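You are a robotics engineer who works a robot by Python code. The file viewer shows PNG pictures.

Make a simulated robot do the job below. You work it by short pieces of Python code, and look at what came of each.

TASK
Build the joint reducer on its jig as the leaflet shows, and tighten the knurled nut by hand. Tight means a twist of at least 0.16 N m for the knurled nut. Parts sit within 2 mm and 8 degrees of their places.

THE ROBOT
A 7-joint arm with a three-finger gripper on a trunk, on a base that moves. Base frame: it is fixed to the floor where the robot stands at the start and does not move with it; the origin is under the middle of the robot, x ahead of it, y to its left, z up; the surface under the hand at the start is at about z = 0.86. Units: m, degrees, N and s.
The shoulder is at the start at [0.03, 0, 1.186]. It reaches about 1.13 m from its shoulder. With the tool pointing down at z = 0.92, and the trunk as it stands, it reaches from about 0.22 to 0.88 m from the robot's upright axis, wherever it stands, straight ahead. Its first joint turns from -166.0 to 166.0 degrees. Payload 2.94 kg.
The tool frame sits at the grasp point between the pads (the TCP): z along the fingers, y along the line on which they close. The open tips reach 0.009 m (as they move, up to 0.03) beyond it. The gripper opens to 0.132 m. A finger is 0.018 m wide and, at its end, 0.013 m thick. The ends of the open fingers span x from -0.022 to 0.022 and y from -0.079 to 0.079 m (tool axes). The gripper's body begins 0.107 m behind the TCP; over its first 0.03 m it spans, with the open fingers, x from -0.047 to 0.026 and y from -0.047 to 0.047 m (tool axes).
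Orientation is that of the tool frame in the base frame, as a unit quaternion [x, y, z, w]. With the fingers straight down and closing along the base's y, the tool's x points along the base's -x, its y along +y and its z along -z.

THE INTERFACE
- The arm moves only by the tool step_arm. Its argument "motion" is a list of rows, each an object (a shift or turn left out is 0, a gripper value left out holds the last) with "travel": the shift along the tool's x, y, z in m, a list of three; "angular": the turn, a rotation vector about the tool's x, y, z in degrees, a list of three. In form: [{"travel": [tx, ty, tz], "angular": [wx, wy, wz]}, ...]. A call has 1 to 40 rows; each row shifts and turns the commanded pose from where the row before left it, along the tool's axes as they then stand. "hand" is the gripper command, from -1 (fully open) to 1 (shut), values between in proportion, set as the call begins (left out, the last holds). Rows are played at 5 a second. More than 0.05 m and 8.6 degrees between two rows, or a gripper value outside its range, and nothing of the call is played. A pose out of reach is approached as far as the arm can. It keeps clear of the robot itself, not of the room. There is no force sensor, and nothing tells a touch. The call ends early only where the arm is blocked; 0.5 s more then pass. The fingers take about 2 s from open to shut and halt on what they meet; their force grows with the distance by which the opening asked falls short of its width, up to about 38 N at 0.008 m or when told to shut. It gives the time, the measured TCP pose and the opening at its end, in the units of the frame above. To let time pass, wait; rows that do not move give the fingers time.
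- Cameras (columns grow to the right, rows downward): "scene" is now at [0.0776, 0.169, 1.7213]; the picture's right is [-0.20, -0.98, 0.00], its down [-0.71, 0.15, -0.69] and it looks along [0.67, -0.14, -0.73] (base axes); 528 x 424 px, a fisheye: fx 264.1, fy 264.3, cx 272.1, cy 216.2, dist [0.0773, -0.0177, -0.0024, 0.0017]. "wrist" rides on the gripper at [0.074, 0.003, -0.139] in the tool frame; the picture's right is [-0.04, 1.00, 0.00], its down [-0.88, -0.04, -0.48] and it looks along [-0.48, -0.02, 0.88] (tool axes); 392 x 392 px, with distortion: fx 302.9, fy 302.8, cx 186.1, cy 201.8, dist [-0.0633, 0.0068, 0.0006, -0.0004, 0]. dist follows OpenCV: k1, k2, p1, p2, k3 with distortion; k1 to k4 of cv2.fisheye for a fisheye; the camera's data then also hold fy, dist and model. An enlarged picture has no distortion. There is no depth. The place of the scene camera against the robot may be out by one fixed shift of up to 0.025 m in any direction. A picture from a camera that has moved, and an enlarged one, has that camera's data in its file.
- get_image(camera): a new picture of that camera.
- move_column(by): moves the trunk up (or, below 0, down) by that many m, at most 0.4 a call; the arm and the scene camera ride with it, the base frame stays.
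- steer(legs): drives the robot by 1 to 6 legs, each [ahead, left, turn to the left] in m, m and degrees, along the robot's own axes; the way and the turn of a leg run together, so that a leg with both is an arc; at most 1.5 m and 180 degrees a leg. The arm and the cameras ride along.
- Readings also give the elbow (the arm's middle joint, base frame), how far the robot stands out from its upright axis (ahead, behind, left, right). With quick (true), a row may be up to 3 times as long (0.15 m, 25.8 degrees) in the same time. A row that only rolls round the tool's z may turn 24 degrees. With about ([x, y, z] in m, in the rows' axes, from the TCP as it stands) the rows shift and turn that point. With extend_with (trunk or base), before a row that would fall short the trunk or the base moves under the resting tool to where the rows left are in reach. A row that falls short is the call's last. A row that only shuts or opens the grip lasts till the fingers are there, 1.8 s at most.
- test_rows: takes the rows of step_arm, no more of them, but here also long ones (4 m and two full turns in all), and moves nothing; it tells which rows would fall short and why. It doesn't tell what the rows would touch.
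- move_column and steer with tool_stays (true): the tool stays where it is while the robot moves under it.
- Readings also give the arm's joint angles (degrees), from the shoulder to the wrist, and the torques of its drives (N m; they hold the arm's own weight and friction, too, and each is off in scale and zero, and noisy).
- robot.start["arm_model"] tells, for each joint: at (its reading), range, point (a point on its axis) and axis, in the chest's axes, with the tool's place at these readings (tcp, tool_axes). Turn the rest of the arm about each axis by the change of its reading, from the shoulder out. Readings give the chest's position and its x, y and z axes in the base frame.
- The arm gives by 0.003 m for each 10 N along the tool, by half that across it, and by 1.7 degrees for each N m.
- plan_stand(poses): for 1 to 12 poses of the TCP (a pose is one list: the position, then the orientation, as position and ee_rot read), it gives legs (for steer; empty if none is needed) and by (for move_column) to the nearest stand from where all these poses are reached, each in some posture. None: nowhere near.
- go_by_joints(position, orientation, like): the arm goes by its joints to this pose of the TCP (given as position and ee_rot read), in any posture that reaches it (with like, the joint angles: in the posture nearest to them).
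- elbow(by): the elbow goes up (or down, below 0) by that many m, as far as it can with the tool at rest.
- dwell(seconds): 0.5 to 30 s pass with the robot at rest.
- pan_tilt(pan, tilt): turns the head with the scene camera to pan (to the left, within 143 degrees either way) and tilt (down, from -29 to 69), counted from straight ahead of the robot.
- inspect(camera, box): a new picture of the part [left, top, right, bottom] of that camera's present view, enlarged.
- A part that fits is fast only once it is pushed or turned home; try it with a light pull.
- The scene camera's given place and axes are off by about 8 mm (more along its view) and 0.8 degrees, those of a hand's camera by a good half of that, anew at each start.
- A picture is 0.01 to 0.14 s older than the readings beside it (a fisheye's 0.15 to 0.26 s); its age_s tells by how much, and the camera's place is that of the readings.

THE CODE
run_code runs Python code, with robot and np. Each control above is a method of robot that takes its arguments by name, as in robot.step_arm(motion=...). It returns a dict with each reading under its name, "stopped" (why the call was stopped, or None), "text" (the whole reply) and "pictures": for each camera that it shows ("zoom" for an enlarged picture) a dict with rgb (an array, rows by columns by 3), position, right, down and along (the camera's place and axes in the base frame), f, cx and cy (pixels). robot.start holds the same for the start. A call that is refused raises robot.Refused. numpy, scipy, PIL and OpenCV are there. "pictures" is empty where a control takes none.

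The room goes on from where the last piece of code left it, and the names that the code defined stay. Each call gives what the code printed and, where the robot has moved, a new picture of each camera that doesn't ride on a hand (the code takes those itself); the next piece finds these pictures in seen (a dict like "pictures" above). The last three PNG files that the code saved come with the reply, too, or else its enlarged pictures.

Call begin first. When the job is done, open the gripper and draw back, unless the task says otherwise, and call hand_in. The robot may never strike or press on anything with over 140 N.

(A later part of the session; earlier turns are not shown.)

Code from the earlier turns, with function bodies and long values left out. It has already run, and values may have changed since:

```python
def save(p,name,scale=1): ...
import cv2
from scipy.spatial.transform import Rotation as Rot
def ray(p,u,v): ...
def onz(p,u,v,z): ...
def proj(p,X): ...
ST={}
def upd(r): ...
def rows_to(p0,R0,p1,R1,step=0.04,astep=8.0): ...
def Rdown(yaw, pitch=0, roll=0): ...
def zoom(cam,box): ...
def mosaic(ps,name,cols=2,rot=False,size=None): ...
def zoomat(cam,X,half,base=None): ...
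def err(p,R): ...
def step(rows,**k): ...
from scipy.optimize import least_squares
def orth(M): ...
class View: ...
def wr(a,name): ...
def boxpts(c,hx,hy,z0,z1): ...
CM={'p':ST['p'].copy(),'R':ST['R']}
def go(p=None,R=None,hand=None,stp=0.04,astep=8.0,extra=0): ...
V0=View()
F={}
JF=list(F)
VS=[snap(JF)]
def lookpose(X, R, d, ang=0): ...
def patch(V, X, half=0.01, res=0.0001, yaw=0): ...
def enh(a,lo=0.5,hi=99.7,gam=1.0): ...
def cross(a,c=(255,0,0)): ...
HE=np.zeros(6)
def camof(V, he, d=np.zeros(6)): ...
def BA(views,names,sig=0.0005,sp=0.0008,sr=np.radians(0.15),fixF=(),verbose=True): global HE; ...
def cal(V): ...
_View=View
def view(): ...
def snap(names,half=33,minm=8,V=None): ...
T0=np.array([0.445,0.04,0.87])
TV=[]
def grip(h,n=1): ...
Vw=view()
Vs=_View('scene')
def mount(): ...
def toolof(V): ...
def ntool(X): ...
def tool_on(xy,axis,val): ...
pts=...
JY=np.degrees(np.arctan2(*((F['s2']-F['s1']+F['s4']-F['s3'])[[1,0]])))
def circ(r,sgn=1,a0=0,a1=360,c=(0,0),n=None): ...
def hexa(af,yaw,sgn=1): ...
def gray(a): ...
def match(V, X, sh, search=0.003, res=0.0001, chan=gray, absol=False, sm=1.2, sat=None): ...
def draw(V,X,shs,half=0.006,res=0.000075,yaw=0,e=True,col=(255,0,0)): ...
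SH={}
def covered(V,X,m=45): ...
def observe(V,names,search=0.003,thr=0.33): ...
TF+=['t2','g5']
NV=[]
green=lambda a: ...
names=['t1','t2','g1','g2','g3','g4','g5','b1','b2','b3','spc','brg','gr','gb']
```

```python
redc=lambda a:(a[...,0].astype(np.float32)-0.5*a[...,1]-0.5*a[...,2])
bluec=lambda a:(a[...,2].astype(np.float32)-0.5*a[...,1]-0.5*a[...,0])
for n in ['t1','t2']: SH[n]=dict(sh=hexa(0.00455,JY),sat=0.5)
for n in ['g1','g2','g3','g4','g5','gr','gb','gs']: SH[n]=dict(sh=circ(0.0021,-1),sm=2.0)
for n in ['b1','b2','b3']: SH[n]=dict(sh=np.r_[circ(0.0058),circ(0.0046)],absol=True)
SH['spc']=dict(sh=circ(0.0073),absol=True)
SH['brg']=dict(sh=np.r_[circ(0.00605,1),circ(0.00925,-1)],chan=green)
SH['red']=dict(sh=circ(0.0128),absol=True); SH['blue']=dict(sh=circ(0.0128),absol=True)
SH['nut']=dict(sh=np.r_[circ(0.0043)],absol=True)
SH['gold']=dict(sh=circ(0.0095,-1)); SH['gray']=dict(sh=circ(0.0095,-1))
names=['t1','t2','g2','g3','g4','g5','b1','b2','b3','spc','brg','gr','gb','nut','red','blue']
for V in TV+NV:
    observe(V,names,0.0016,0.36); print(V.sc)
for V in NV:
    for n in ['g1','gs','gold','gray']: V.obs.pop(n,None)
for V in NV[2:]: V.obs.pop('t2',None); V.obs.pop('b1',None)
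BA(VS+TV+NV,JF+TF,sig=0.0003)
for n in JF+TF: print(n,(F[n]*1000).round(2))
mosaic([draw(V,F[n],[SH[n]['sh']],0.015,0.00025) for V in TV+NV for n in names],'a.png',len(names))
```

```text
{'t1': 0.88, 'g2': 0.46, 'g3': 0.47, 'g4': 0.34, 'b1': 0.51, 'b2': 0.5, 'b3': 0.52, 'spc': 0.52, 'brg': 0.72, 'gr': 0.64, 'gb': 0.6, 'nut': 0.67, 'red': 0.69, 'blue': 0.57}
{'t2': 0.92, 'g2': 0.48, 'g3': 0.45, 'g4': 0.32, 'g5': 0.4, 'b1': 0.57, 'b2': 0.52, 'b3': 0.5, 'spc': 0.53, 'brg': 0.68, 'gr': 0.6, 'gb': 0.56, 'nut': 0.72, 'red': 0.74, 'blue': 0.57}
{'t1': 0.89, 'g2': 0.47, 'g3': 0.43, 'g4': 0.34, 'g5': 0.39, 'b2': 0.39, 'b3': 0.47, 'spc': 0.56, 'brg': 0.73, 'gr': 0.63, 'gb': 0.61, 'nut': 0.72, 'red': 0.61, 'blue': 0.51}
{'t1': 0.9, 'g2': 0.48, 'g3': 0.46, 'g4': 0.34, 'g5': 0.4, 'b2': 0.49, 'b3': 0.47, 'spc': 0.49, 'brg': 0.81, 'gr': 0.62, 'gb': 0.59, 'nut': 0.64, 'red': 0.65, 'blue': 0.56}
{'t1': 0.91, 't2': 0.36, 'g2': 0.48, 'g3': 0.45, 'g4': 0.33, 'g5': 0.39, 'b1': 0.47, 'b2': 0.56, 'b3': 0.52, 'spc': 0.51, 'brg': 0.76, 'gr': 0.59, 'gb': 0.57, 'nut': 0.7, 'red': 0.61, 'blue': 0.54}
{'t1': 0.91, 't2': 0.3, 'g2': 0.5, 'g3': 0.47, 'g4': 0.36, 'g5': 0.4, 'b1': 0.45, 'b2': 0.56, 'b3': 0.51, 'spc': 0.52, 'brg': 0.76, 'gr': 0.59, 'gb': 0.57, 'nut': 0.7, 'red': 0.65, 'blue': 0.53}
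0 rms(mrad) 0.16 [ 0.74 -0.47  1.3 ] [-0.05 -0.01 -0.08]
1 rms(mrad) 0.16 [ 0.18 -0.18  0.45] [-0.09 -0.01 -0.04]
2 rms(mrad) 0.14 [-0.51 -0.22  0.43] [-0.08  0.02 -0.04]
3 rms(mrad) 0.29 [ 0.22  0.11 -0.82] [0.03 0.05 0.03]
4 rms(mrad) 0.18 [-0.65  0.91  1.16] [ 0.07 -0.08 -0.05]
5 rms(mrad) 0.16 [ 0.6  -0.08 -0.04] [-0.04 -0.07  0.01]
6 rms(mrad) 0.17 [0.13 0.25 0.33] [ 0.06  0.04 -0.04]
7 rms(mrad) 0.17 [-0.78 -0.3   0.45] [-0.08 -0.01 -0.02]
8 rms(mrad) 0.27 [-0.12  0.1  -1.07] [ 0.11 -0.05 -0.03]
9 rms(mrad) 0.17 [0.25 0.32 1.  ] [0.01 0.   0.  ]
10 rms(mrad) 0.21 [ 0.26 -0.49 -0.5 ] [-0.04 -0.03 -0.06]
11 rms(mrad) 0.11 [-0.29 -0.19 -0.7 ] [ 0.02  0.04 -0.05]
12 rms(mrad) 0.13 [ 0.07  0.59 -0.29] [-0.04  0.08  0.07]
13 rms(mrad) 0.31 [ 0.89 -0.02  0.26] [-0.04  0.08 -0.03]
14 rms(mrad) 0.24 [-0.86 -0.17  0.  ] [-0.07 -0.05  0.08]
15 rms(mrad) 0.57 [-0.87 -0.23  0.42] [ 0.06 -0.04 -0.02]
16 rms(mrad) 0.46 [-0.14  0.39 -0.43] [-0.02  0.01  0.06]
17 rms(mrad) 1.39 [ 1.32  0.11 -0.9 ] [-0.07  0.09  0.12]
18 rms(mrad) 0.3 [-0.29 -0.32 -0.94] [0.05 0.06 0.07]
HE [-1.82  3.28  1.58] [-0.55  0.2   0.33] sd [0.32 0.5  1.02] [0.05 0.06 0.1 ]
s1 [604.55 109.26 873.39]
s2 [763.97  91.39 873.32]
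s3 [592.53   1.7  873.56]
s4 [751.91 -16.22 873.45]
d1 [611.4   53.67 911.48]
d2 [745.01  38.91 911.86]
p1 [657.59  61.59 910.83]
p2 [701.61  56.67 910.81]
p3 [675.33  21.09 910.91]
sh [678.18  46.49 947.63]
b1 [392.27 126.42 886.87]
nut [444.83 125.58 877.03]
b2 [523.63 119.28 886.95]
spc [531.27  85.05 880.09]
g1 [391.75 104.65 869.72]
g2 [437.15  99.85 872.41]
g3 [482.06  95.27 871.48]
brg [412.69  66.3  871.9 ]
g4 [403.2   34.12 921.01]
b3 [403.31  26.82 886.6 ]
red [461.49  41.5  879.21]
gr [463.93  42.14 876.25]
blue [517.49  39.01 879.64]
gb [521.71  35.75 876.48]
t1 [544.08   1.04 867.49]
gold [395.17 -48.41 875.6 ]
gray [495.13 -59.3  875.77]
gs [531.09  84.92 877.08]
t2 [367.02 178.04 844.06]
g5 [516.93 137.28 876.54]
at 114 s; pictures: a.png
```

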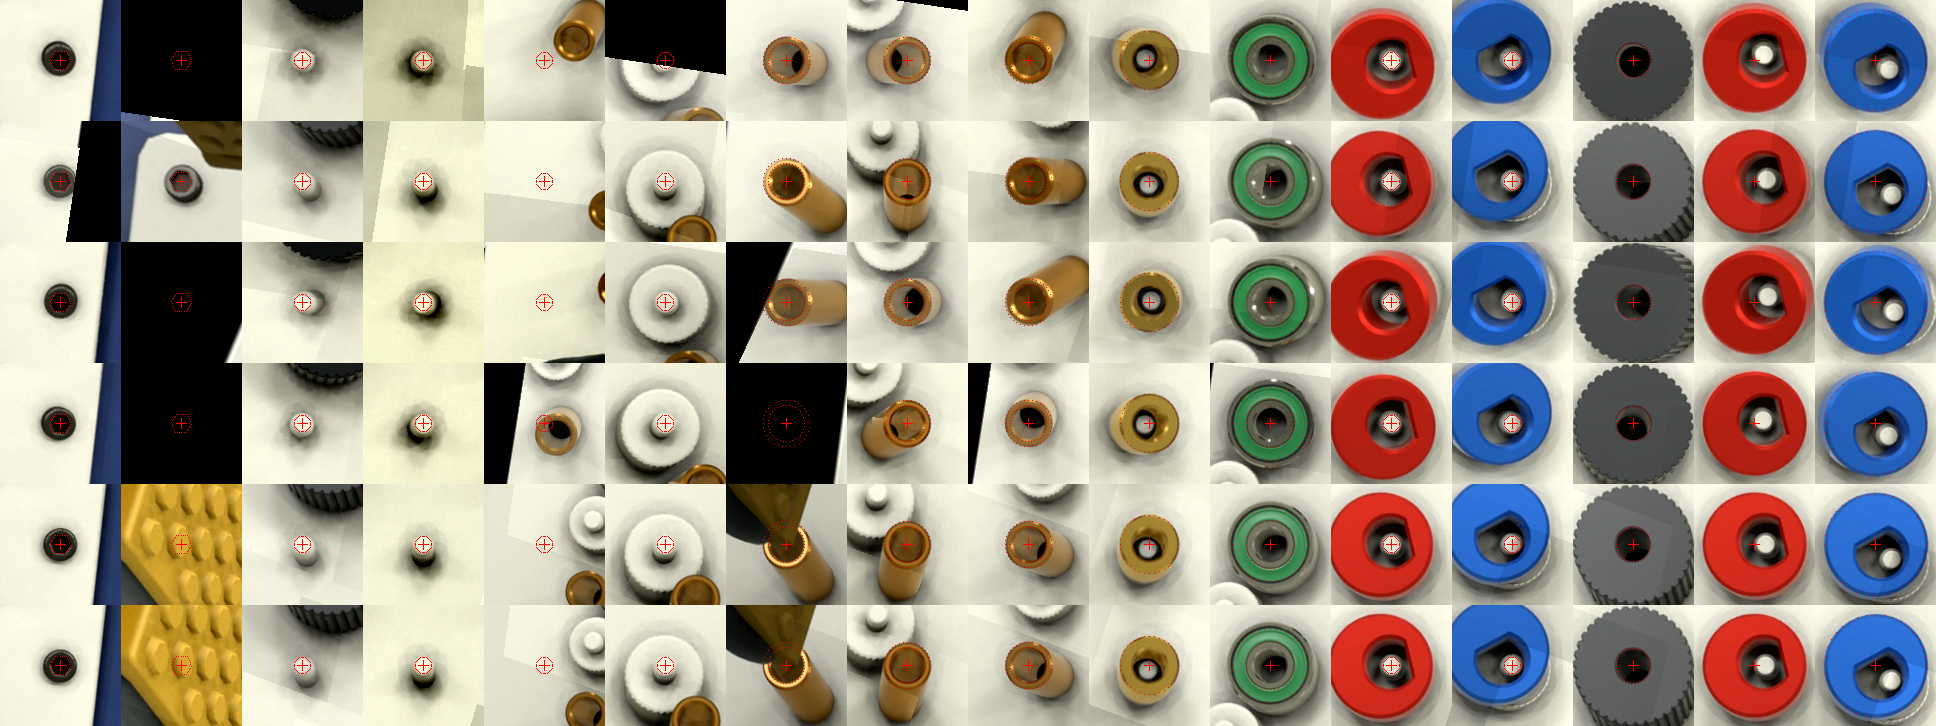

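```python
NV[2].obs.pop('s2',None)
F['t2']=TV[1].onz(TV[1].obs['t2'],0.8675); F['g4']=np.array([0.4023,0.0493,0.876])
TF2=['t1','b1','b2','b3','spc','brg','gr','gb','nut','red','blue']
BA(VS+TV+NV,JF+TF2,sig=0.0003,verbose=False)
F['t2']=TV[1].onz(TV[1].obs['t2'],F['t1'][2])
for n in JF+TF2: print(n,(F[n]*1000).round(2))
JC=(F['s1']+F['s2']+F['s3']+F['s4'])/4; print(JC,(F['p1']+F['p2']+F['p3'])/3,(F['d1']+F['d2'])/2)
JY=np.degrees(np.arctan2(*((F['s2']-F['s1']+F['s4']-F['s3'])[[1,0]]))); print(JY)
def J(x,y,z): # jig coords (mm; z absolute in m): x along the long side, y toward the front label
    c,s=np.cos(np.radians(JY)),np.sin(np.radians(JY)); return np.array([JC[0]+(c*x-s*y)/1000,JC[1]+(s*x+c*y)/1000,z])
def unJ(X):
    c,s=np.cos(np.radians(JY)),np.sin(np.radians(JY)); d=(np.array(X)-JC)*1000; return np.array([c*d[0]+s*d[1],-s*d[0]+c*d[1],X[2]*1000])
for n in JF: print(n,unJ(F[n]).round(2))
# side views of the shaft: a vertical plane through the axis, facing the camera
def side(V,X,hw=0.02,z0=0.87,z1=0.955,res=0.0001,grid=True):
    d=np.array(X)[:2]-V.C[:2]; d/=np.linalg.norm(d); t=np.array([d[1],-d[0]])
    a,z=np.meshgrid(np.arange(-hw,hw,res),np.arange(z1,z0,-res))
    P=np.stack([X[0]+t[0]*a,X[1]+t[1]*a,z],-1); q=V.n(P.reshape(-1,3))
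    im=np.ascontiguousarray(enh(V.samp(q[:,0].reshape(a.shape),q[:,1].reshape(a.shape))))
    if grid:
        for zz in np.arange(np.ceil(z0*200)/200,z1,0.005):
            y=int(round((z1-zz)/res)); cv2.line(im,(0,y),(14,y),(255,0,0),1); cv2.line(im,(im.shape[1]//2-4,y),(im.shape[1]//2+4,y),(255,0,0),1); cv2.putText(im,'%d'%round(zz*1000),(16,y+4),0,0.4,(255,255,0),1)
    return im
go([0.68,0.15,1.02],Rdown(-96))
SV=[]
for yaw in (-96,-186):
    R=Rdown(yaw,22); p=lookpose(J(0,0,0.905),R,0.26,8); print(p); go(p,R,extra=3)
    V=view(); V.cover(boxpts(JC,0.03,0.03,0.878,0.95),half=33); snap(JF,V=V); SV.append(V)
go([0.62,0.12,1.02],Rdown(-120))
def locate(V,names,search=0.003,sig=0.0003,thr=0.4,quiet=False):
    for it in range(2):
        observe(V,names,search if it==0 else 0.0008,thr); ns=[n for n in names if n in V.obs]
        if not ns: print('no features',V.sc); return V
        def res(d):
            C,R=camof(V,HE,d); c=(np.array([F[n] for n in ns])-C)@R
            return np.r_[((c[:,:2]/c[:,2:])-np.array([V.obs[n] for n in ns])).ravel()/sig,d[:3]/0.0008,d[3:]/np.radians(0.1)]
        s=least_squares(res,np.zeros(6),loss='soft_l1',f_scale=2,x_scale=0.001); V.d=s.x; V.C,V.R=camof(V,HE,V.d)
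    if not quiet: print('locate',{n:(V.sc[n],round(float(np.linalg.norm(V.onz(V.obs[n],F[n][2])-F[n])*1000),2)) for n in ns},(V.d[:3]*1000).round(1),np.degrees(V.d[3:]).round(2))
    return V
for V in SV: locate(V,JF)
mosaic([side(V,J(0,0,0),0.035) for V in SV],'a.png',2)
```

```text
HE [-1.82  3.24  1.74] [-0.54  0.21  0.33] sd [0.32 0.49 1.01] [0.05 0.06 0.1 ]
s1 [604.64 109.22 873.18]
s2 [764.02  91.42 873.13]
s3 [592.62   1.61 873.19]
s4 [752.03 -16.22 873.16]
d1 [611.49  53.63 911.23]
d2 [745.09  38.93 911.65]
p1 [657.68  61.57 910.6 ]
p2 [701.69  56.67 910.59]
p3 [675.42  21.08 910.67]
sh [678.26  46.48 947.42]
t1 [544.12   0.97 867.08]
b1 [392.23 126.63 886.51]
b2 [523.74 119.36 886.62]
b3 [403.22  26.92 886.25]
spc [531.35  85.1  879.72]
brg [412.64  66.43 871.52]
gr [463.91  42.19 875.88]
gb [521.75  35.75 876.12]
nut [444.86 125.76 876.6 ]
red [461.47  41.55 878.85]
blue [517.53  39.03 879.32]
[0.67832753 0.04650898 0.87316596] [0.67826308 0.04644144 0.91062231] [0.67828888 0.04628036 0.91143709]
-6.377725829350242
s1 [-80.2   54.14 873.18]
s2 [ 80.18  54.15 873.13]
s3 [-80.19 -54.14 873.19]
s4 [ 80.22 -54.15 873.16]
d1 [-67.22  -0.35 911.23]
d2 [ 67.19  -0.11 911.65]
p1 [-22.2   12.68 910.6 ]
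p2 [ 22.09  12.69 910.59]
p3 [ -0.06 -25.59 910.67]
sh [ -0.06  -0.04 947.42]
[0.68634427 0.10173625 0.99565414]
[0.73355481 0.03849224 0.99565414]
locate {'s1': (0.49, 0.05), 's3': (0.54, 0.03)} [-0.6 -0.3  0.5] [ 0.02  0.02 -0.06]
locate {'s1': (0.49, 0.1), 's2': (0.43, 0.04), 's3': (0.56, 0.04), 's4': (0.52, 0.09)} [-0.6  0.7  0.4] [-0.   -0.03 -0.15]
at 122 s; pictures: scene, a.png
```

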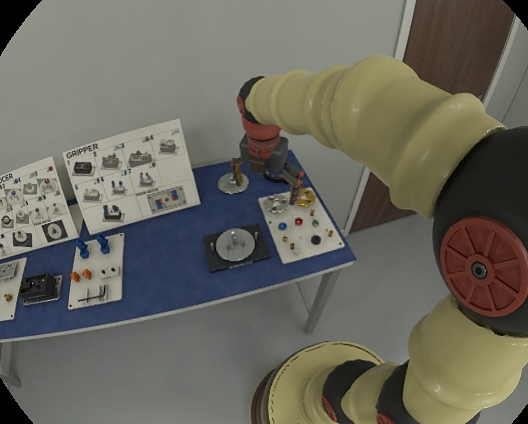

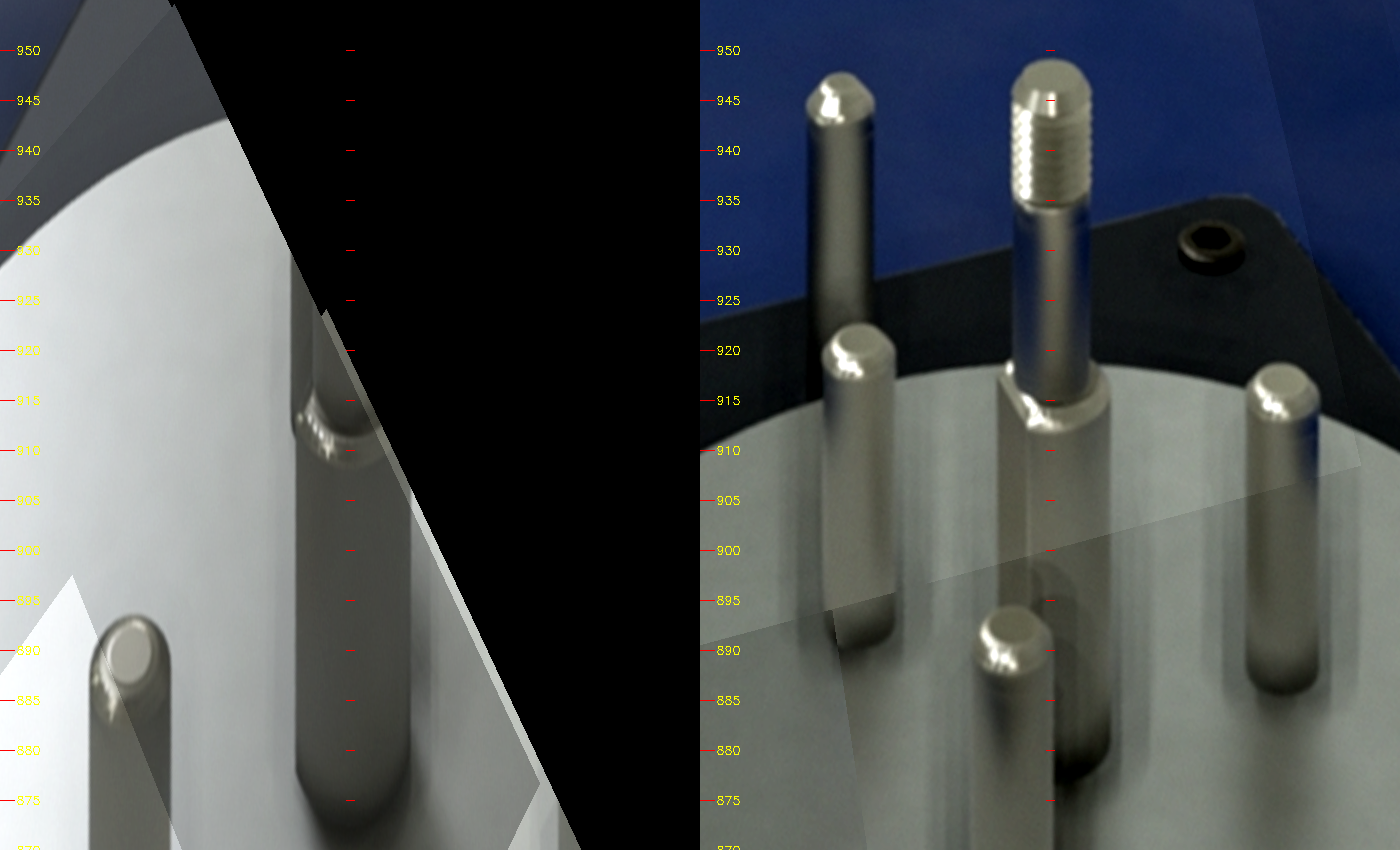

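```python
print(ST['r']['text']); print(err(CM['p'],CM['R']))
for V in SV+NV: print(V.tp,V.cp,np.degrees((V.tR*V.cR.inv()).as_rotvec()).round(1))
print(ST['r'].keys())
```

```text
time: 122.2
position: [0.5756, 0.0504, 1.0715]
ee_rot: [-0.402, 0.91, -0.065, -0.076]
grip_width: 0.1317
joint angles: [-4.9, -10.0, 20.5, 100.7, -5.5, 58.2, -136.2]
joint torques: [0.17, -15.61, -18.18, -13.83, -0.35, -0.24, 0.18]
elbow: [0.6046, 0.502, 1.4468]
joints allow a turn about the tool's z of: [300.0, -30.0]
trunk travel left (down, up): [-0.078, 0.462]
robot x, y, heading: [0.6079, 0.5736, -96.0]
stands out: [0.58, 0.29, 0.276, 0.27]
chest position: [0.6108, 0.5713, 1.0139]
chest axes: [[-0.1051, -0.9945, -0.0028], [0.9945, -0.1051, -0.0009], [0.0006, -0.0029, 1.0]]
head pan, tilt: [-18.0, 50.0]
(array([ 44.4,  69.6, -51.5]), array([  -5.621429  ,  -15.90896589, -166.87892693]))
[0.5135 0.0791 1.0461] [0.68634427 0.10173625 0.99565414] [  6.   15.9 166.5]
[0.4799 0.1499 1.0368] [0.73355481 0.03849224 0.99565414] [  6.1  16.1 166.7]
[0.5702 0.0563 1.0746] [0.57 0.06 1.08] [ 0.1 -0.2  0.4]
[0.4976 0.0584 1.059 ] [0.5  0.06 1.06] [-0.3 -0.1  0.5]
[0.5171 0.053  1.057 ] [0.54 0.05 1.06] [  -0.1    0.1 -101.6]
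[0.5169 0.0521 1.0575] [0.45 0.14 1.  ] [  0.1   0.1 168.3]
dict_keys(['stopped', 'text', 'time', 'position', 'ee_rot', 'grip_width', 'joint angles', 'joint torques', 'elbow', "joints allow a turn about the tool's z of", 'trunk travel left (down, up)', 'robot x, y, heading', 'stands out', 'chest position', 'chest axes', 'head pan, tilt', 'pictures'])
at 122 s; pictures: none, as the robot has not moved
```

```python
class Off(Exception): pass
def yawof(R):
    y=R.apply([0,1,0]); return np.degrees(np.arctan2(-y[0],y[1]))
def path(p0,R0,p1,R1,stp,astep,psi=None):
    if psi is None:
        psi=(yawof(R1)-yawof(R0)+180)%360-180
        j=ST['r']['joint angles']; bx,by,_=ST['r']['robot x, y, heading']
        da=(np.degrees(np.arctan2(p1[1]-by,p1[0]-bx)-np.arctan2(p0[1]-by,p0[0]-bx))+180)%360-180
        j7=j[6]-psi+da
        if j7>166: psi+=360
        elif j7<-166: psi-=360
    rv=(R0.inv()*Rot.from_euler('z',-psi,degrees=True)*R1).as_rotvec(); dp=p1-p0
    n=int(max(1,np.ceil(np.linalg.norm(dp)/stp),np.ceil((abs(psi)+np.degrees(np.linalg.norm(rv)))/astep)))
    Rs=[Rot.from_euler('z',psi*i/n,degrees=True)*R0*Rot.from_rotvec(rv*i/n) for i in range(n+1)]
    return [{'travel':[float(x) for x in Rs[i].inv().apply(dp/n)],'angular':[float(x) for x in np.degrees((Rs[i].inv()*Rs[i+1]).as_rotvec())]} for i in range(n)]
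def resync():
    upd(robot.dwell(seconds=0.5)); CM['p']=ST['p'].copy(); CM['R']=ST['R']
def go(p=None,R=None,hand=None,stp=0.04,astep=8.0,extra=0,psi=None,tol=0.007):
    p=CM['p'].copy() if p is None else np.array(p,float); R=CM['R'] if R is None else R
    rows=path(CM['p'],CM['R'],p,R,stp,astep,psi)+[{'travel':[0,0,0]}]*extra
    k={} if hand is None else {'hand':float(hand)}
    while rows:
        r=step(rows[:40],**k); rows=rows[40:]
        if r['stopped'] or 'short' in r['text']:
            print(r['text']); resync(); raise Off('stopped')
    CM['p']=p.copy(); CM['R']=R
    e,a=err(p,R)
    if np.linalg.norm(e)>tol*1000 or np.linalg.norm(a)>2.5:
        print(r['text'],e,a); resync(); raise Off('mismatch')
    return r
resync()
go([0.62,0.10,1.06],Rdown(-96),extra=2); print(err(CM['p'],CM['R']),ST['r']['joint angles'])
R=Rdown(-96,22); p=lookpose(J(0,0,0.905),R,0.26,8); go(p,R,extra=3); print(err(CM['p'],CM['R']))
V=view(); V.cover(boxpts(JC,0.03,0.03,0.878,0.95),half=33); snap(JF,V=V); locate(V,JF); SV.append(V)
go([0.66,0.10,1.02],Rdown(-96))
mosaic([side(V,J(0,0,0),0.035),side(V,J(0,4,0),0.035)],'a.png',2)
# disc edge
for z in (0.877,0.878,0.879,0.880,0.881,0.882):
    print(z,[ (unJ(match(V_,J(0,0,z),circ(r_,-1,n=200),0.001,res=0.0002)[0])[:2].round(2)) for V_,r_ in ((V0,0.0552),)])
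```

```text
(array([-0.3, -0.7,  0.2]), array([0.00848305, 0.1618663 , 0.00001745])) [-7.6, -10.3, 21.3, 101.0, 0.1, 67.8, 7.6]
(array([-1.25572687, -2.06374531,  4.15414173]), array([0.05670767, 0.18694553, 0.0750617 ]))
locate {'s1': (0.56, 0.02), 's2': (0.55, 0.08), 's3': (0.55, 0.06), 's4': (0.55, 0.02), 'd2': (0.44, 0.17), 'sh': (0.52, 0.07)} [ 0.6 -0.2 -0.7] [0.01 0.05 0.  ]
0.877 [array([0.03, 1.13])]
0.878 [array([-1.08, -0.44])]
0.879 [array([-1.2 , -0.05])]
0.88 [array([-0.03,  0.28])]
0.881 [array([-1.29,  0.78])]
0.882 [array([0.47, 1.18])]
at 130 s; pictures: scene, a.png
```

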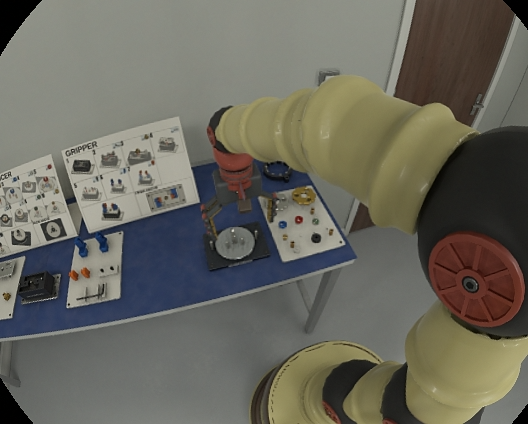

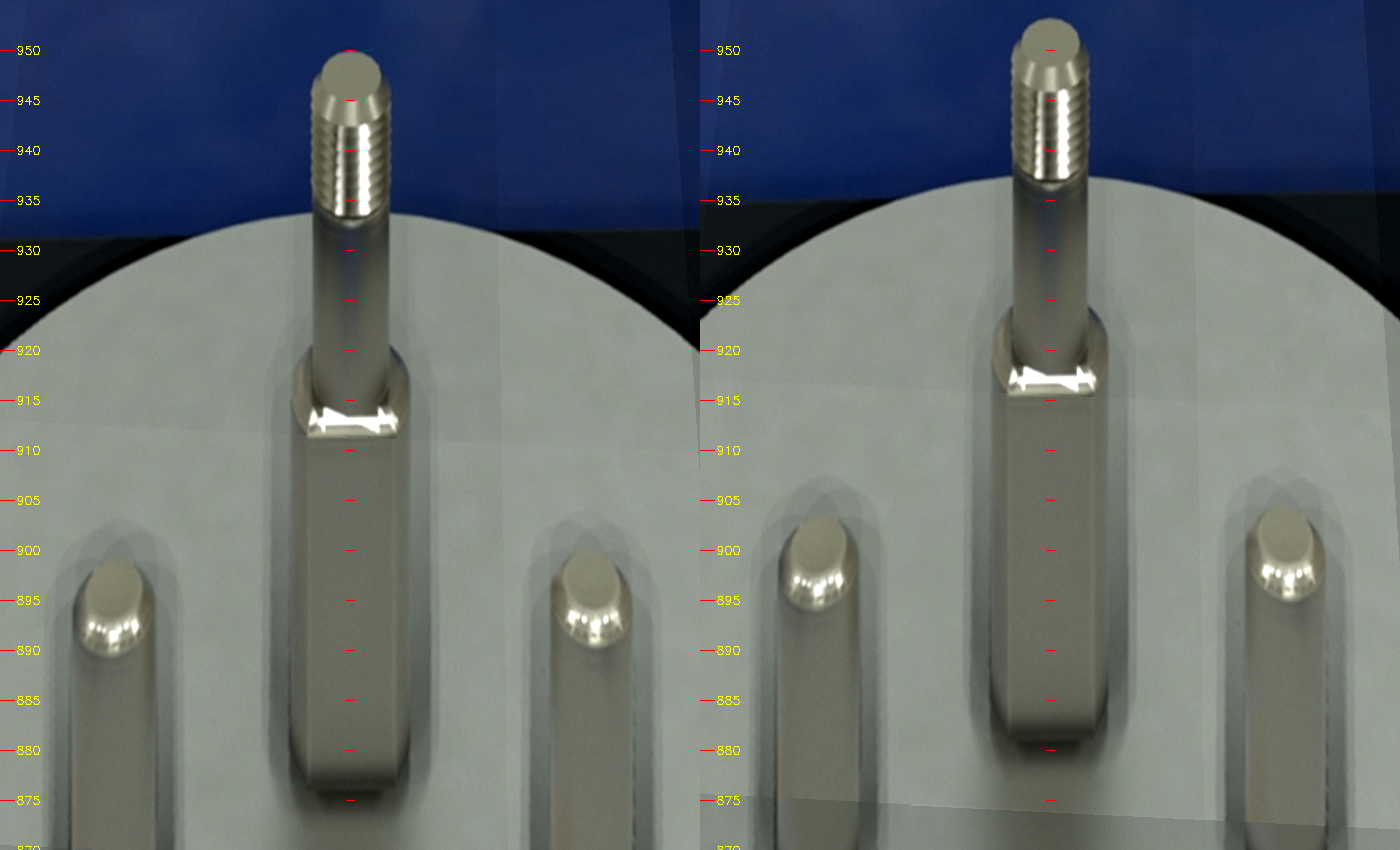

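```python
Vs.img(size=1200)
cs=dict(s2=(173,686),s4=(132,460),nut=(971,467),brg=(965,346),b1=(1087,411),b2=(789,506),b3=(941,253),spc=(733,461),sh=(334,402),d2=(168,503),p1=(409,473),p2=(294,501))
Vs.obs={n:Vs.px(*uv) for n,uv in cs.items()}
def pnp(V,he0,sp=0.02,sr=1.5,sig=0.0005):
    ns=list(V.obs)
    def res(d):
        C,R=camof(V,he0+d); c=(np.array([F[n] for n in ns])-C)@R
        return np.r_[((c[:,:2]/c[:,2:])-np.array([V.obs[n] for n in ns])).ravel()/sig,d[:3]/sp,d[3:]/np.radians(sr)]
    s=least_squares(res,np.zeros(6),loss='soft_l1',f_scale=2,x_scale=0.001); V.C,V.R=camof(V,he0+s.x)
    print({n:round(float(np.linalg.norm(V.onz(V.obs[n],F[n][2])-F[n])*1000),2) for n in ns}); return he0+s.x
SE=pnp(Vs,np.zeros(6)); print(SE[:3]*1000,np.degrees(SE[3:]))
cal(Vw); locate(Vw,JF+TF2)
def tri(obs):
    A=np.zeros((3,3));b=np.zeros(3)
    for V,q in obs:
        d=V.R@np.r_[q,1.]; d/=np.linalg.norm(d); M=np.eye(3)-np.outer(d,d); A+=M; b+=M@V.C
    X=np.linalg.solve(A,b); return X,[round(float(np.linalg.norm(np.cross(X-V.C,V.R@np.r_[q,1.])/np.linalg.norm(np.r_[q,1.]))*1000),2) for V,q in obs]
tip=np.array([0.60,0.13,0.935])
Vs.img(boxpts(tip,0.04,0.04,tip[2]-0.02,tip[2]+0.03),size=1000) if False else None
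qs=Vs.px(679,482)
qw=None
tp,tR=toolof(Vw); qw=ntool([0.0087,-0.0271,0.028])[0]
X,e=tri([(Vs,qs),(Vw,qw)]); print(tR.inv().apply(X-tp)*1000,e)
# tip length against opening: close-ups
go([0.60,0.14,1.0],Rdown(-96))
TW={}
for w in (0.125,0.11,0.09,0.035,0.024,0.012):
    grip(1-w/0.066,2); upd(robot.dwell(seconds=0.5)); V=view()
    for Y in (-w/2,w/2):
        q=ntool([0.005,Y,0.02])[0]; u,v=V.raw(q)[0]; V.tile(u,v,33)
    TW[w]=V
def tpatch(V,y,half=0.025,res=0.0001):
    # the pad's plane y=const, in tool axes: right = x, down = z
    x,z=np.meshgrid(np.arange(-half,half,res),np.arange(0.0,0.036,res)); q=ntool(np.stack([x,np.full(x.shape,y),z],-1).reshape(-1,3))
    return V.samp(q[:,0].reshape(x.shape),q[:,1].reshape(x.shape))
ims=[]
for w,V in TW.items():
    c=ntool([0.005,-V.w/2,0.02])[0]; lo=c-0.1; a=np.ascontiguousarray(V.render(lo,lo+0.2,2000))
    for z in np.arange(0.008,0.033,0.002):
        for x in (-0.009,0.009):
            u,v=(ntool([x,-V.w/2-0.0007,z])[0]-lo)*2000; cv2.circle(a,(int(u),int(v)),1,(255,0,0),-1)
            if x>0 and round(z*1000)%4==0: cv2.putText(a,'%d'%round(z*1000),(int(u)+8,int(v)+4),0,0.4,(255,0,0),1)
    cv2.putText(a,'%.1f'%(V.w*1000),(5,15),0,0.5,(255,0,0),1); ims.append(a)
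mosaic(ims,'a.png',3,size=500)
```

```text
{'s2': 0.34, 's4': 0.2, 'nut': 0.31, 'brg': 0.32, 'b1': 0.49, 'b2': 0.19, 'b3': 0.26, 'spc': 1.45, 'sh': 0.15, 'd2': 0.12, 'p1': 0.13, 'p2': 0.25}
[ 7.19552735 14.82339013  3.04321877] [ 0.75141653 -0.10841296 -0.09810662]
locate {'s1': (0.54, 0.01), 's4': (0.57, 0.03), 'sh': (0.63, 0.05), 't1': (0.91, 0.08), 'b2': (0.5, 0.06), 'gb': (0.58, 0.03), 'blue': (0.65, 0.19)} [ 0.1  0.9 -1.3] [-0.02  0.03 -0.03]
[  9.97101273 -26.61975492  25.53608251] [0.35, 0.35]
at 140 s; pictures: scene, a.png
```

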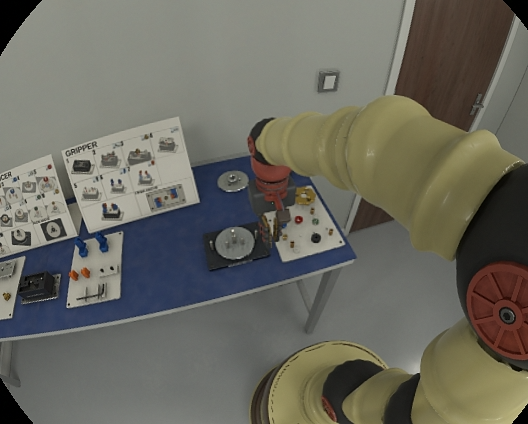

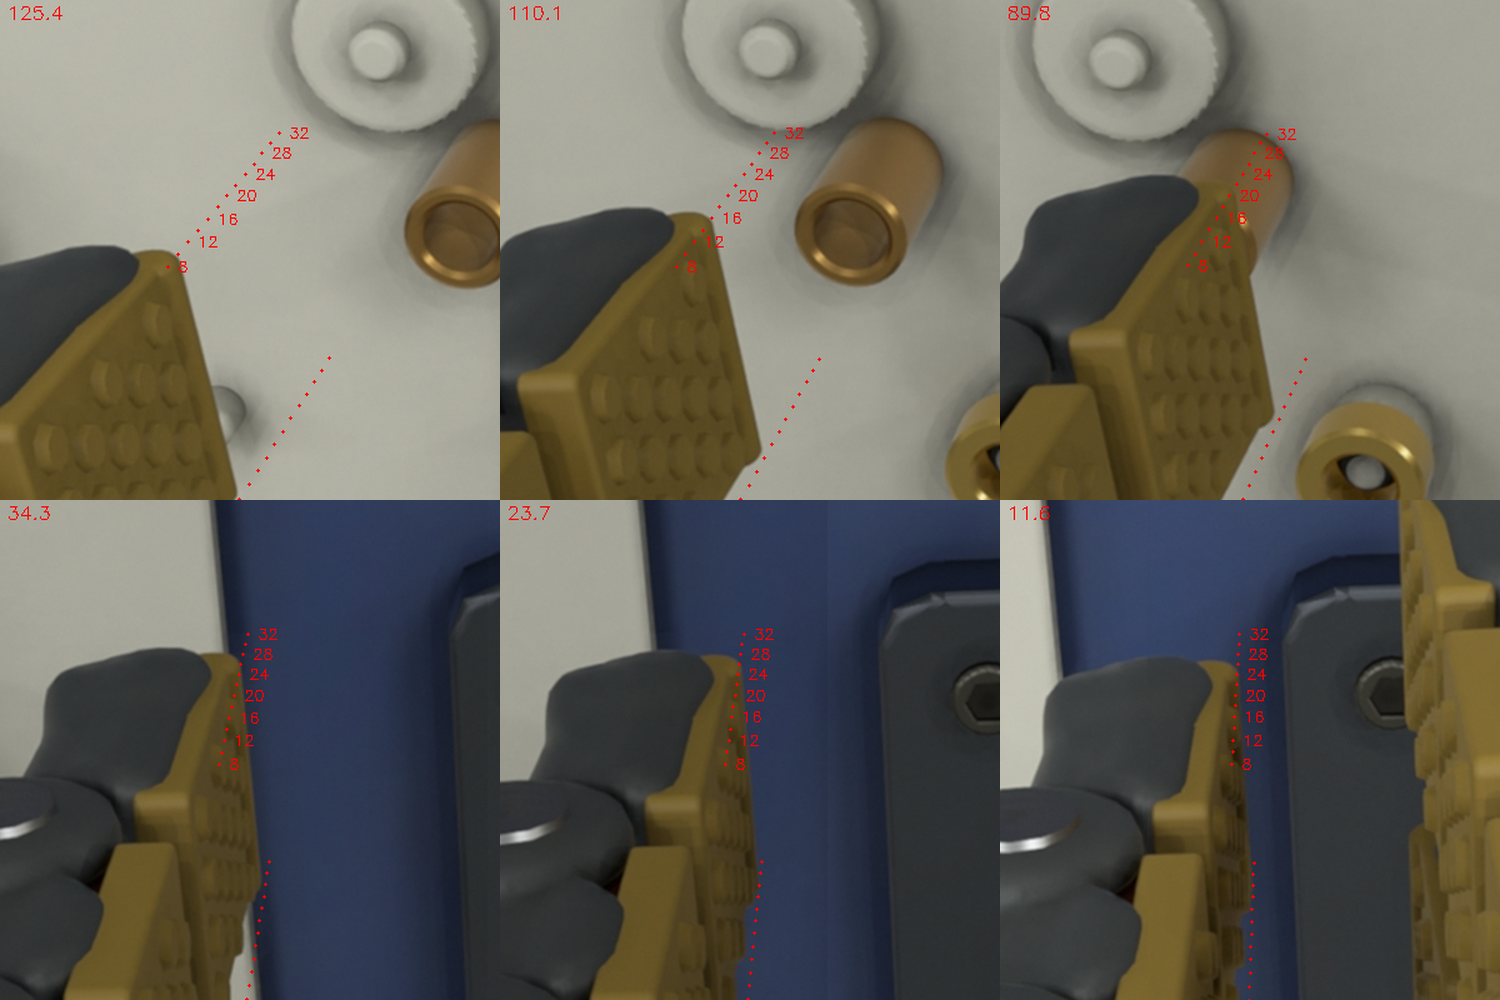

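```python
def tipz(w): return np.interp(w,[0,0.0116,0.0237,0.0343,0.045,0.0527,0.07,0.0898,0.110,0.1254,0.132],[0.0252,0.0267,0.0278,0.0283,0.0286,0.0285,0.0267,0.0227,0.017,0.0107,0.008])
def hw(w): return float(np.clip(1-w/0.066,-1,1))
def setw(w,wait=0.5):
    grip(hw(w),1); upd(robot.dwell(seconds=wait)); return ST['w']
def occluded(V,X,m=0.002):
    tp,tR=toolof(V); a=tR.inv().apply(V.C-tp); b=tR.inv().apply(np.array(X)-tp); P=a+(b-a)*np.linspace(0,1,300)[:,None]
    w=V.w; t=tipz(w); z=P[:,2]
    y0=np.interp(z,[-0.107,t-0.062],[0.022,w/2]); inz=(z<t+m)&(z>-0.107)
    th=inz&(np.abs(P[:,0])<0.011+m)&(-P[:,1]>y0-m)&(-P[:,1]<y0+0.021+m)
    fi=inz&(np.abs(P[:,0])<0.024+m)&(P[:,1]>y0-m)&(P[:,1]<y0+0.021+m)
    return bool((th|fi).any())
def vis(V,names):
    out=[]
    for n in names:
        q=V.n(F[n])[0]
        if abs(q).max()>0.8: continue
        u,v=V.raw(q)[0]
        if 12<u<380 and 12<v<350 and not occluded(V,F[n]): out.append(n)
    return out
def look(names,quiet=False,search=0.003):
    V=view(); ns=vis(V,names); snap(ns,V=V); locate(V,ns,search=search,quiet=quiet); V.p,V.Rt=toolof(V); return V
def servo(p,R,names,tol=0.0002,atol=0.15,it=4,axes=(1,1,1),quiet=True,maxc=0.008):
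    for i in range(it+1):
        V=look(names,quiet=quiet); e=(np.array(p)-V.p)*axes; a=(R*V.Rt.inv()).as_rotvec()
        print('servo',(e*1000).round(2),np.degrees(a).round(2),list(V.obs))
        if (np.abs(e[:2]).max()<tol and abs(e[2])<2*tol and np.degrees(np.abs(a).max())<atol) or i==it: break
        assert np.linalg.norm(e)<maxc
        OFF['p']=OFF['p']+e; OFF['r']=OFF['r']+a
        go(CM['p']+e,Rot.from_rotvec(a)*CM['R'],extra=2,tol=0.012)
    return V
OFF={'p':np.zeros(3),'r':np.zeros(3)}
def mv(p,R,**k):
    k.setdefault('tol',0.012)
    return go(np.array(p)+OFF['p'],Rot.from_rotvec(OFF['r'])*R,**k)
TRAY=['t1','t2','b1','b2','b3','spc','brg','gr','gb','nut','red','blue','s1','s3']
setw(0.028)
R=Rdown(-96); p=np.r_[F['b2'][:2],F['b2'][2]+0.025+tipz(0.028)]
mv(p+[0,0,0.04],R); mv(p,R,extra=2)
V=servo(p,R,TRAY,quiet=False)
save(V.base,'a.png',2)
```

```text
locate {'brg': (0.75, 0.07), 'gb': (0.59, 0.09), 'nut': (0.7, 0.02), 'blue': (0.64, 0.13), 's1': (0.57, 0.03)} [-0.   0.9 -0.5] [ 0.05 -0.03  0.02]
servo [-0.77 -1.72  2.85] [0.13 0.18 0.05] ['brg', 'gb', 'nut', 'blue', 's1']
locate {'brg': (0.75, 0.12), 'gb': (0.59, 0.08), 'nut': (0.71, 0.03), 'blue': (0.64, 0.13), 's1': (0.56, 0.04)} [-1.1 -0.6 -1.6] [-0.04 -0.02 -0.05]
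servo [ 0.05 -0.01  0.25] [0.06 0.13 0.09] ['brg', 'gb', 'nut', 'blue', 's1']
at 145 s; pictures: scene, a.png
```

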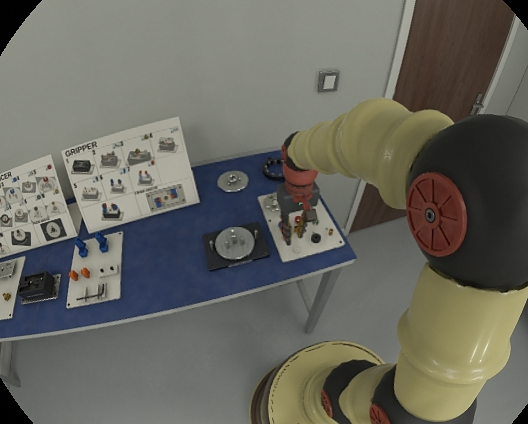

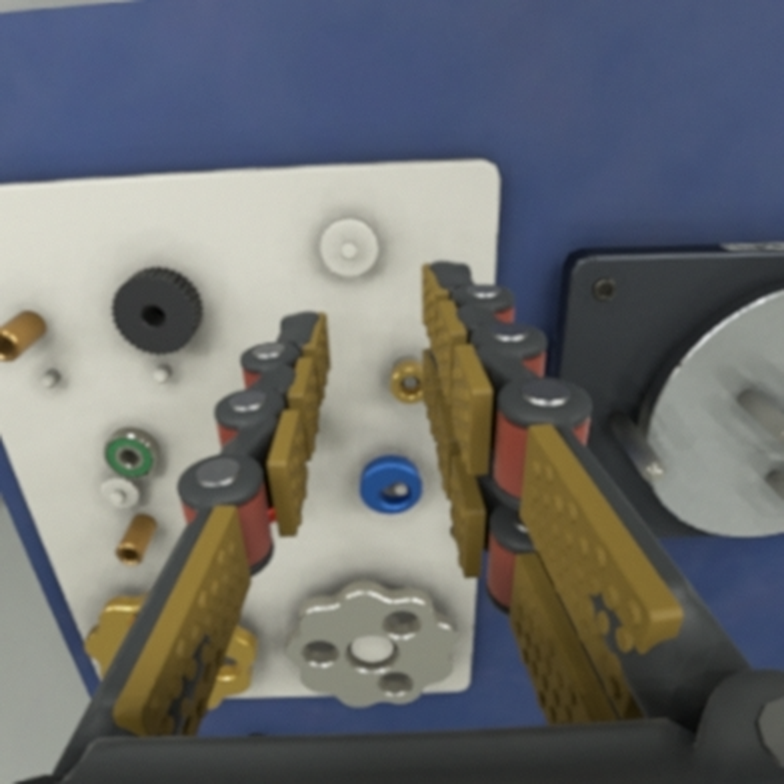

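```python
def sview():
    V=_View('scene'); V.d=np.zeros(6); V.C,V.R=camof(V,SE); V.obs={}; return V
Vs2=sview(); Vs2.at([0.48,0.09,0.88],half=44); save(Vs2.tiles[0],'b.png',2)
V=view(); print(V.raw(V.n(F['b2']))); V.at(F['b2'],66); save(V.tiles[0],'a.png',2); save(V.base,'c.png',2)
print(ST['r']['text'])
```

```text
[[186.90615416 155.01591537]]
time: 144.6
position: [0.5231, 0.1183, 0.9407]
ee_rot: [0.743, 0.669, 0.0, 0.001]
grip_width: 0.0277
joint angles: [5.3, -9.2, 27.9, 108.1, 0.3, 52.9, -5.5]
joint torques: [-0.16, -15.78, -18.53, -12.0, -0.01, 0.11, 0.16]
elbow: [0.594, 0.4698, 1.4238]
joints allow a turn about the tool's z of: [170.0, -160.0]
trunk travel left (down, up): [-0.07, 0.47]
robot x, y, heading: [0.6079, 0.5736, -96.0]
stands out: [0.516, 0.29, 0.275, 0.27]
chest position: [0.6106, 0.5719, 1.0052]
chest axes: [[-0.1051, -0.9945, -0.0031], [0.9945, -0.1051, -0.0007], [0.0003, -0.0031, 1.0]]
head pan, tilt: [-18.0, 50.0]
at 145 s; pictures: b.png, a.png, c.png
```

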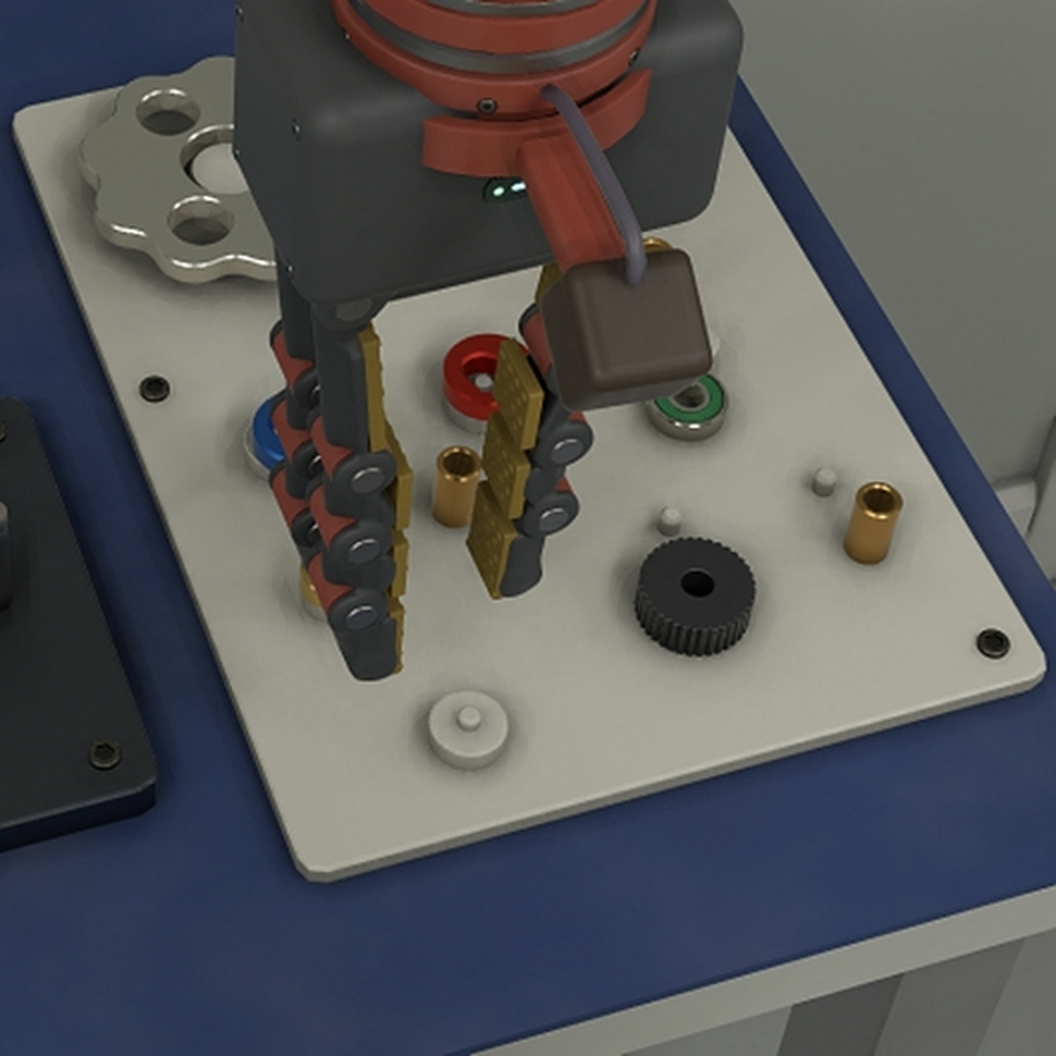

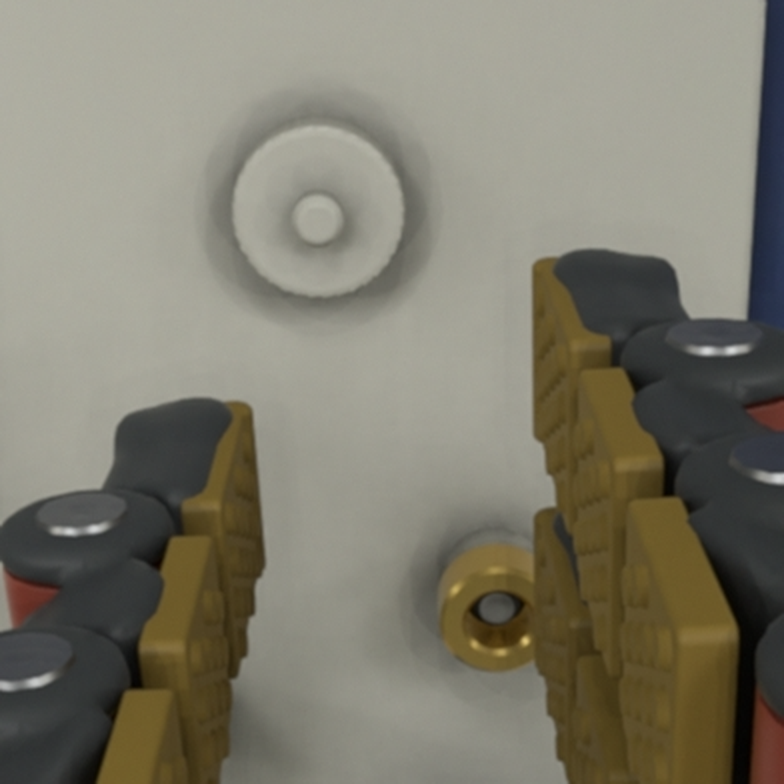

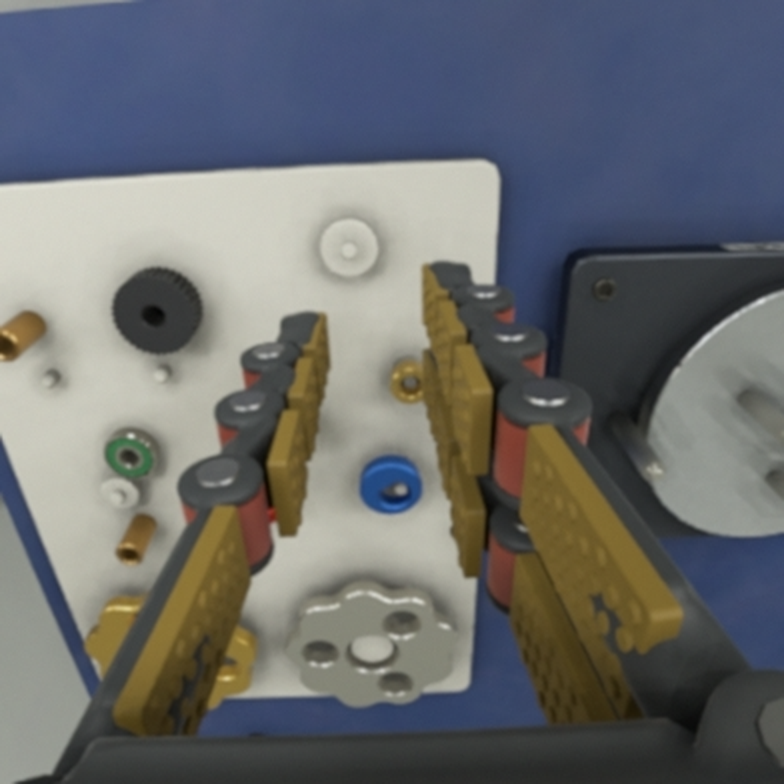

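```python
Vs2.img(size=1056); print(Vs2.onz(Vs2.px(459,462),F['b2'][2]))
F['b2']=Vs2.onz(Vs2.px(459,462),F['b2'][2])
mv([0.49,0.09,1.0],Rdown(-96),extra=2); setw(0.10)
TR0=[n for n in TRAY if n!='b2']
V=look(TR0); V.at(F['b2']); X,s=match(V,F['b2'],search=0.005,**SH['b2']); print(X,s); F['b2']=X
V.cover(boxpts(T0,0.10,0.10,0.865,0.89),half=66)
wr(V.img(boxpts(T0+[0.01,0.04,0],0.10,0.10,0.865,0.89),size=1200),'a.png')
mosaic([draw(V,F[n],[SH[n]['sh']],0.015,0.00015) for n in ['b1','b2','b3','spc','brg','nut','red','blue']],'b.png',4)
```

```text
[0.48729105 0.07182554 0.88661933]
locate {'t1': (0.89, 0.08), 't2': (0.91, 0.19), 'b1': (0.51, 0.14), 'b3': (0.45, 0.04), 'spc': (0.5, 0.12), 'brg': (0.73, 0.07), 'gr': (0.57, 0.07), 'gb': (0.58, 0.01), 'nut': (0.59, 0.11), 'red': (0.61, 0.05), 'blue': (0.56, 0.06), 's1': (0.52, 0.03)} [-1.7 -0.7 -0.4] [-0.06  0.02  0.04]
[0.48725105 0.07184554 0.88661933] 0.6365583398031673
at 148 s; pictures: scene, a.png, b.png
```

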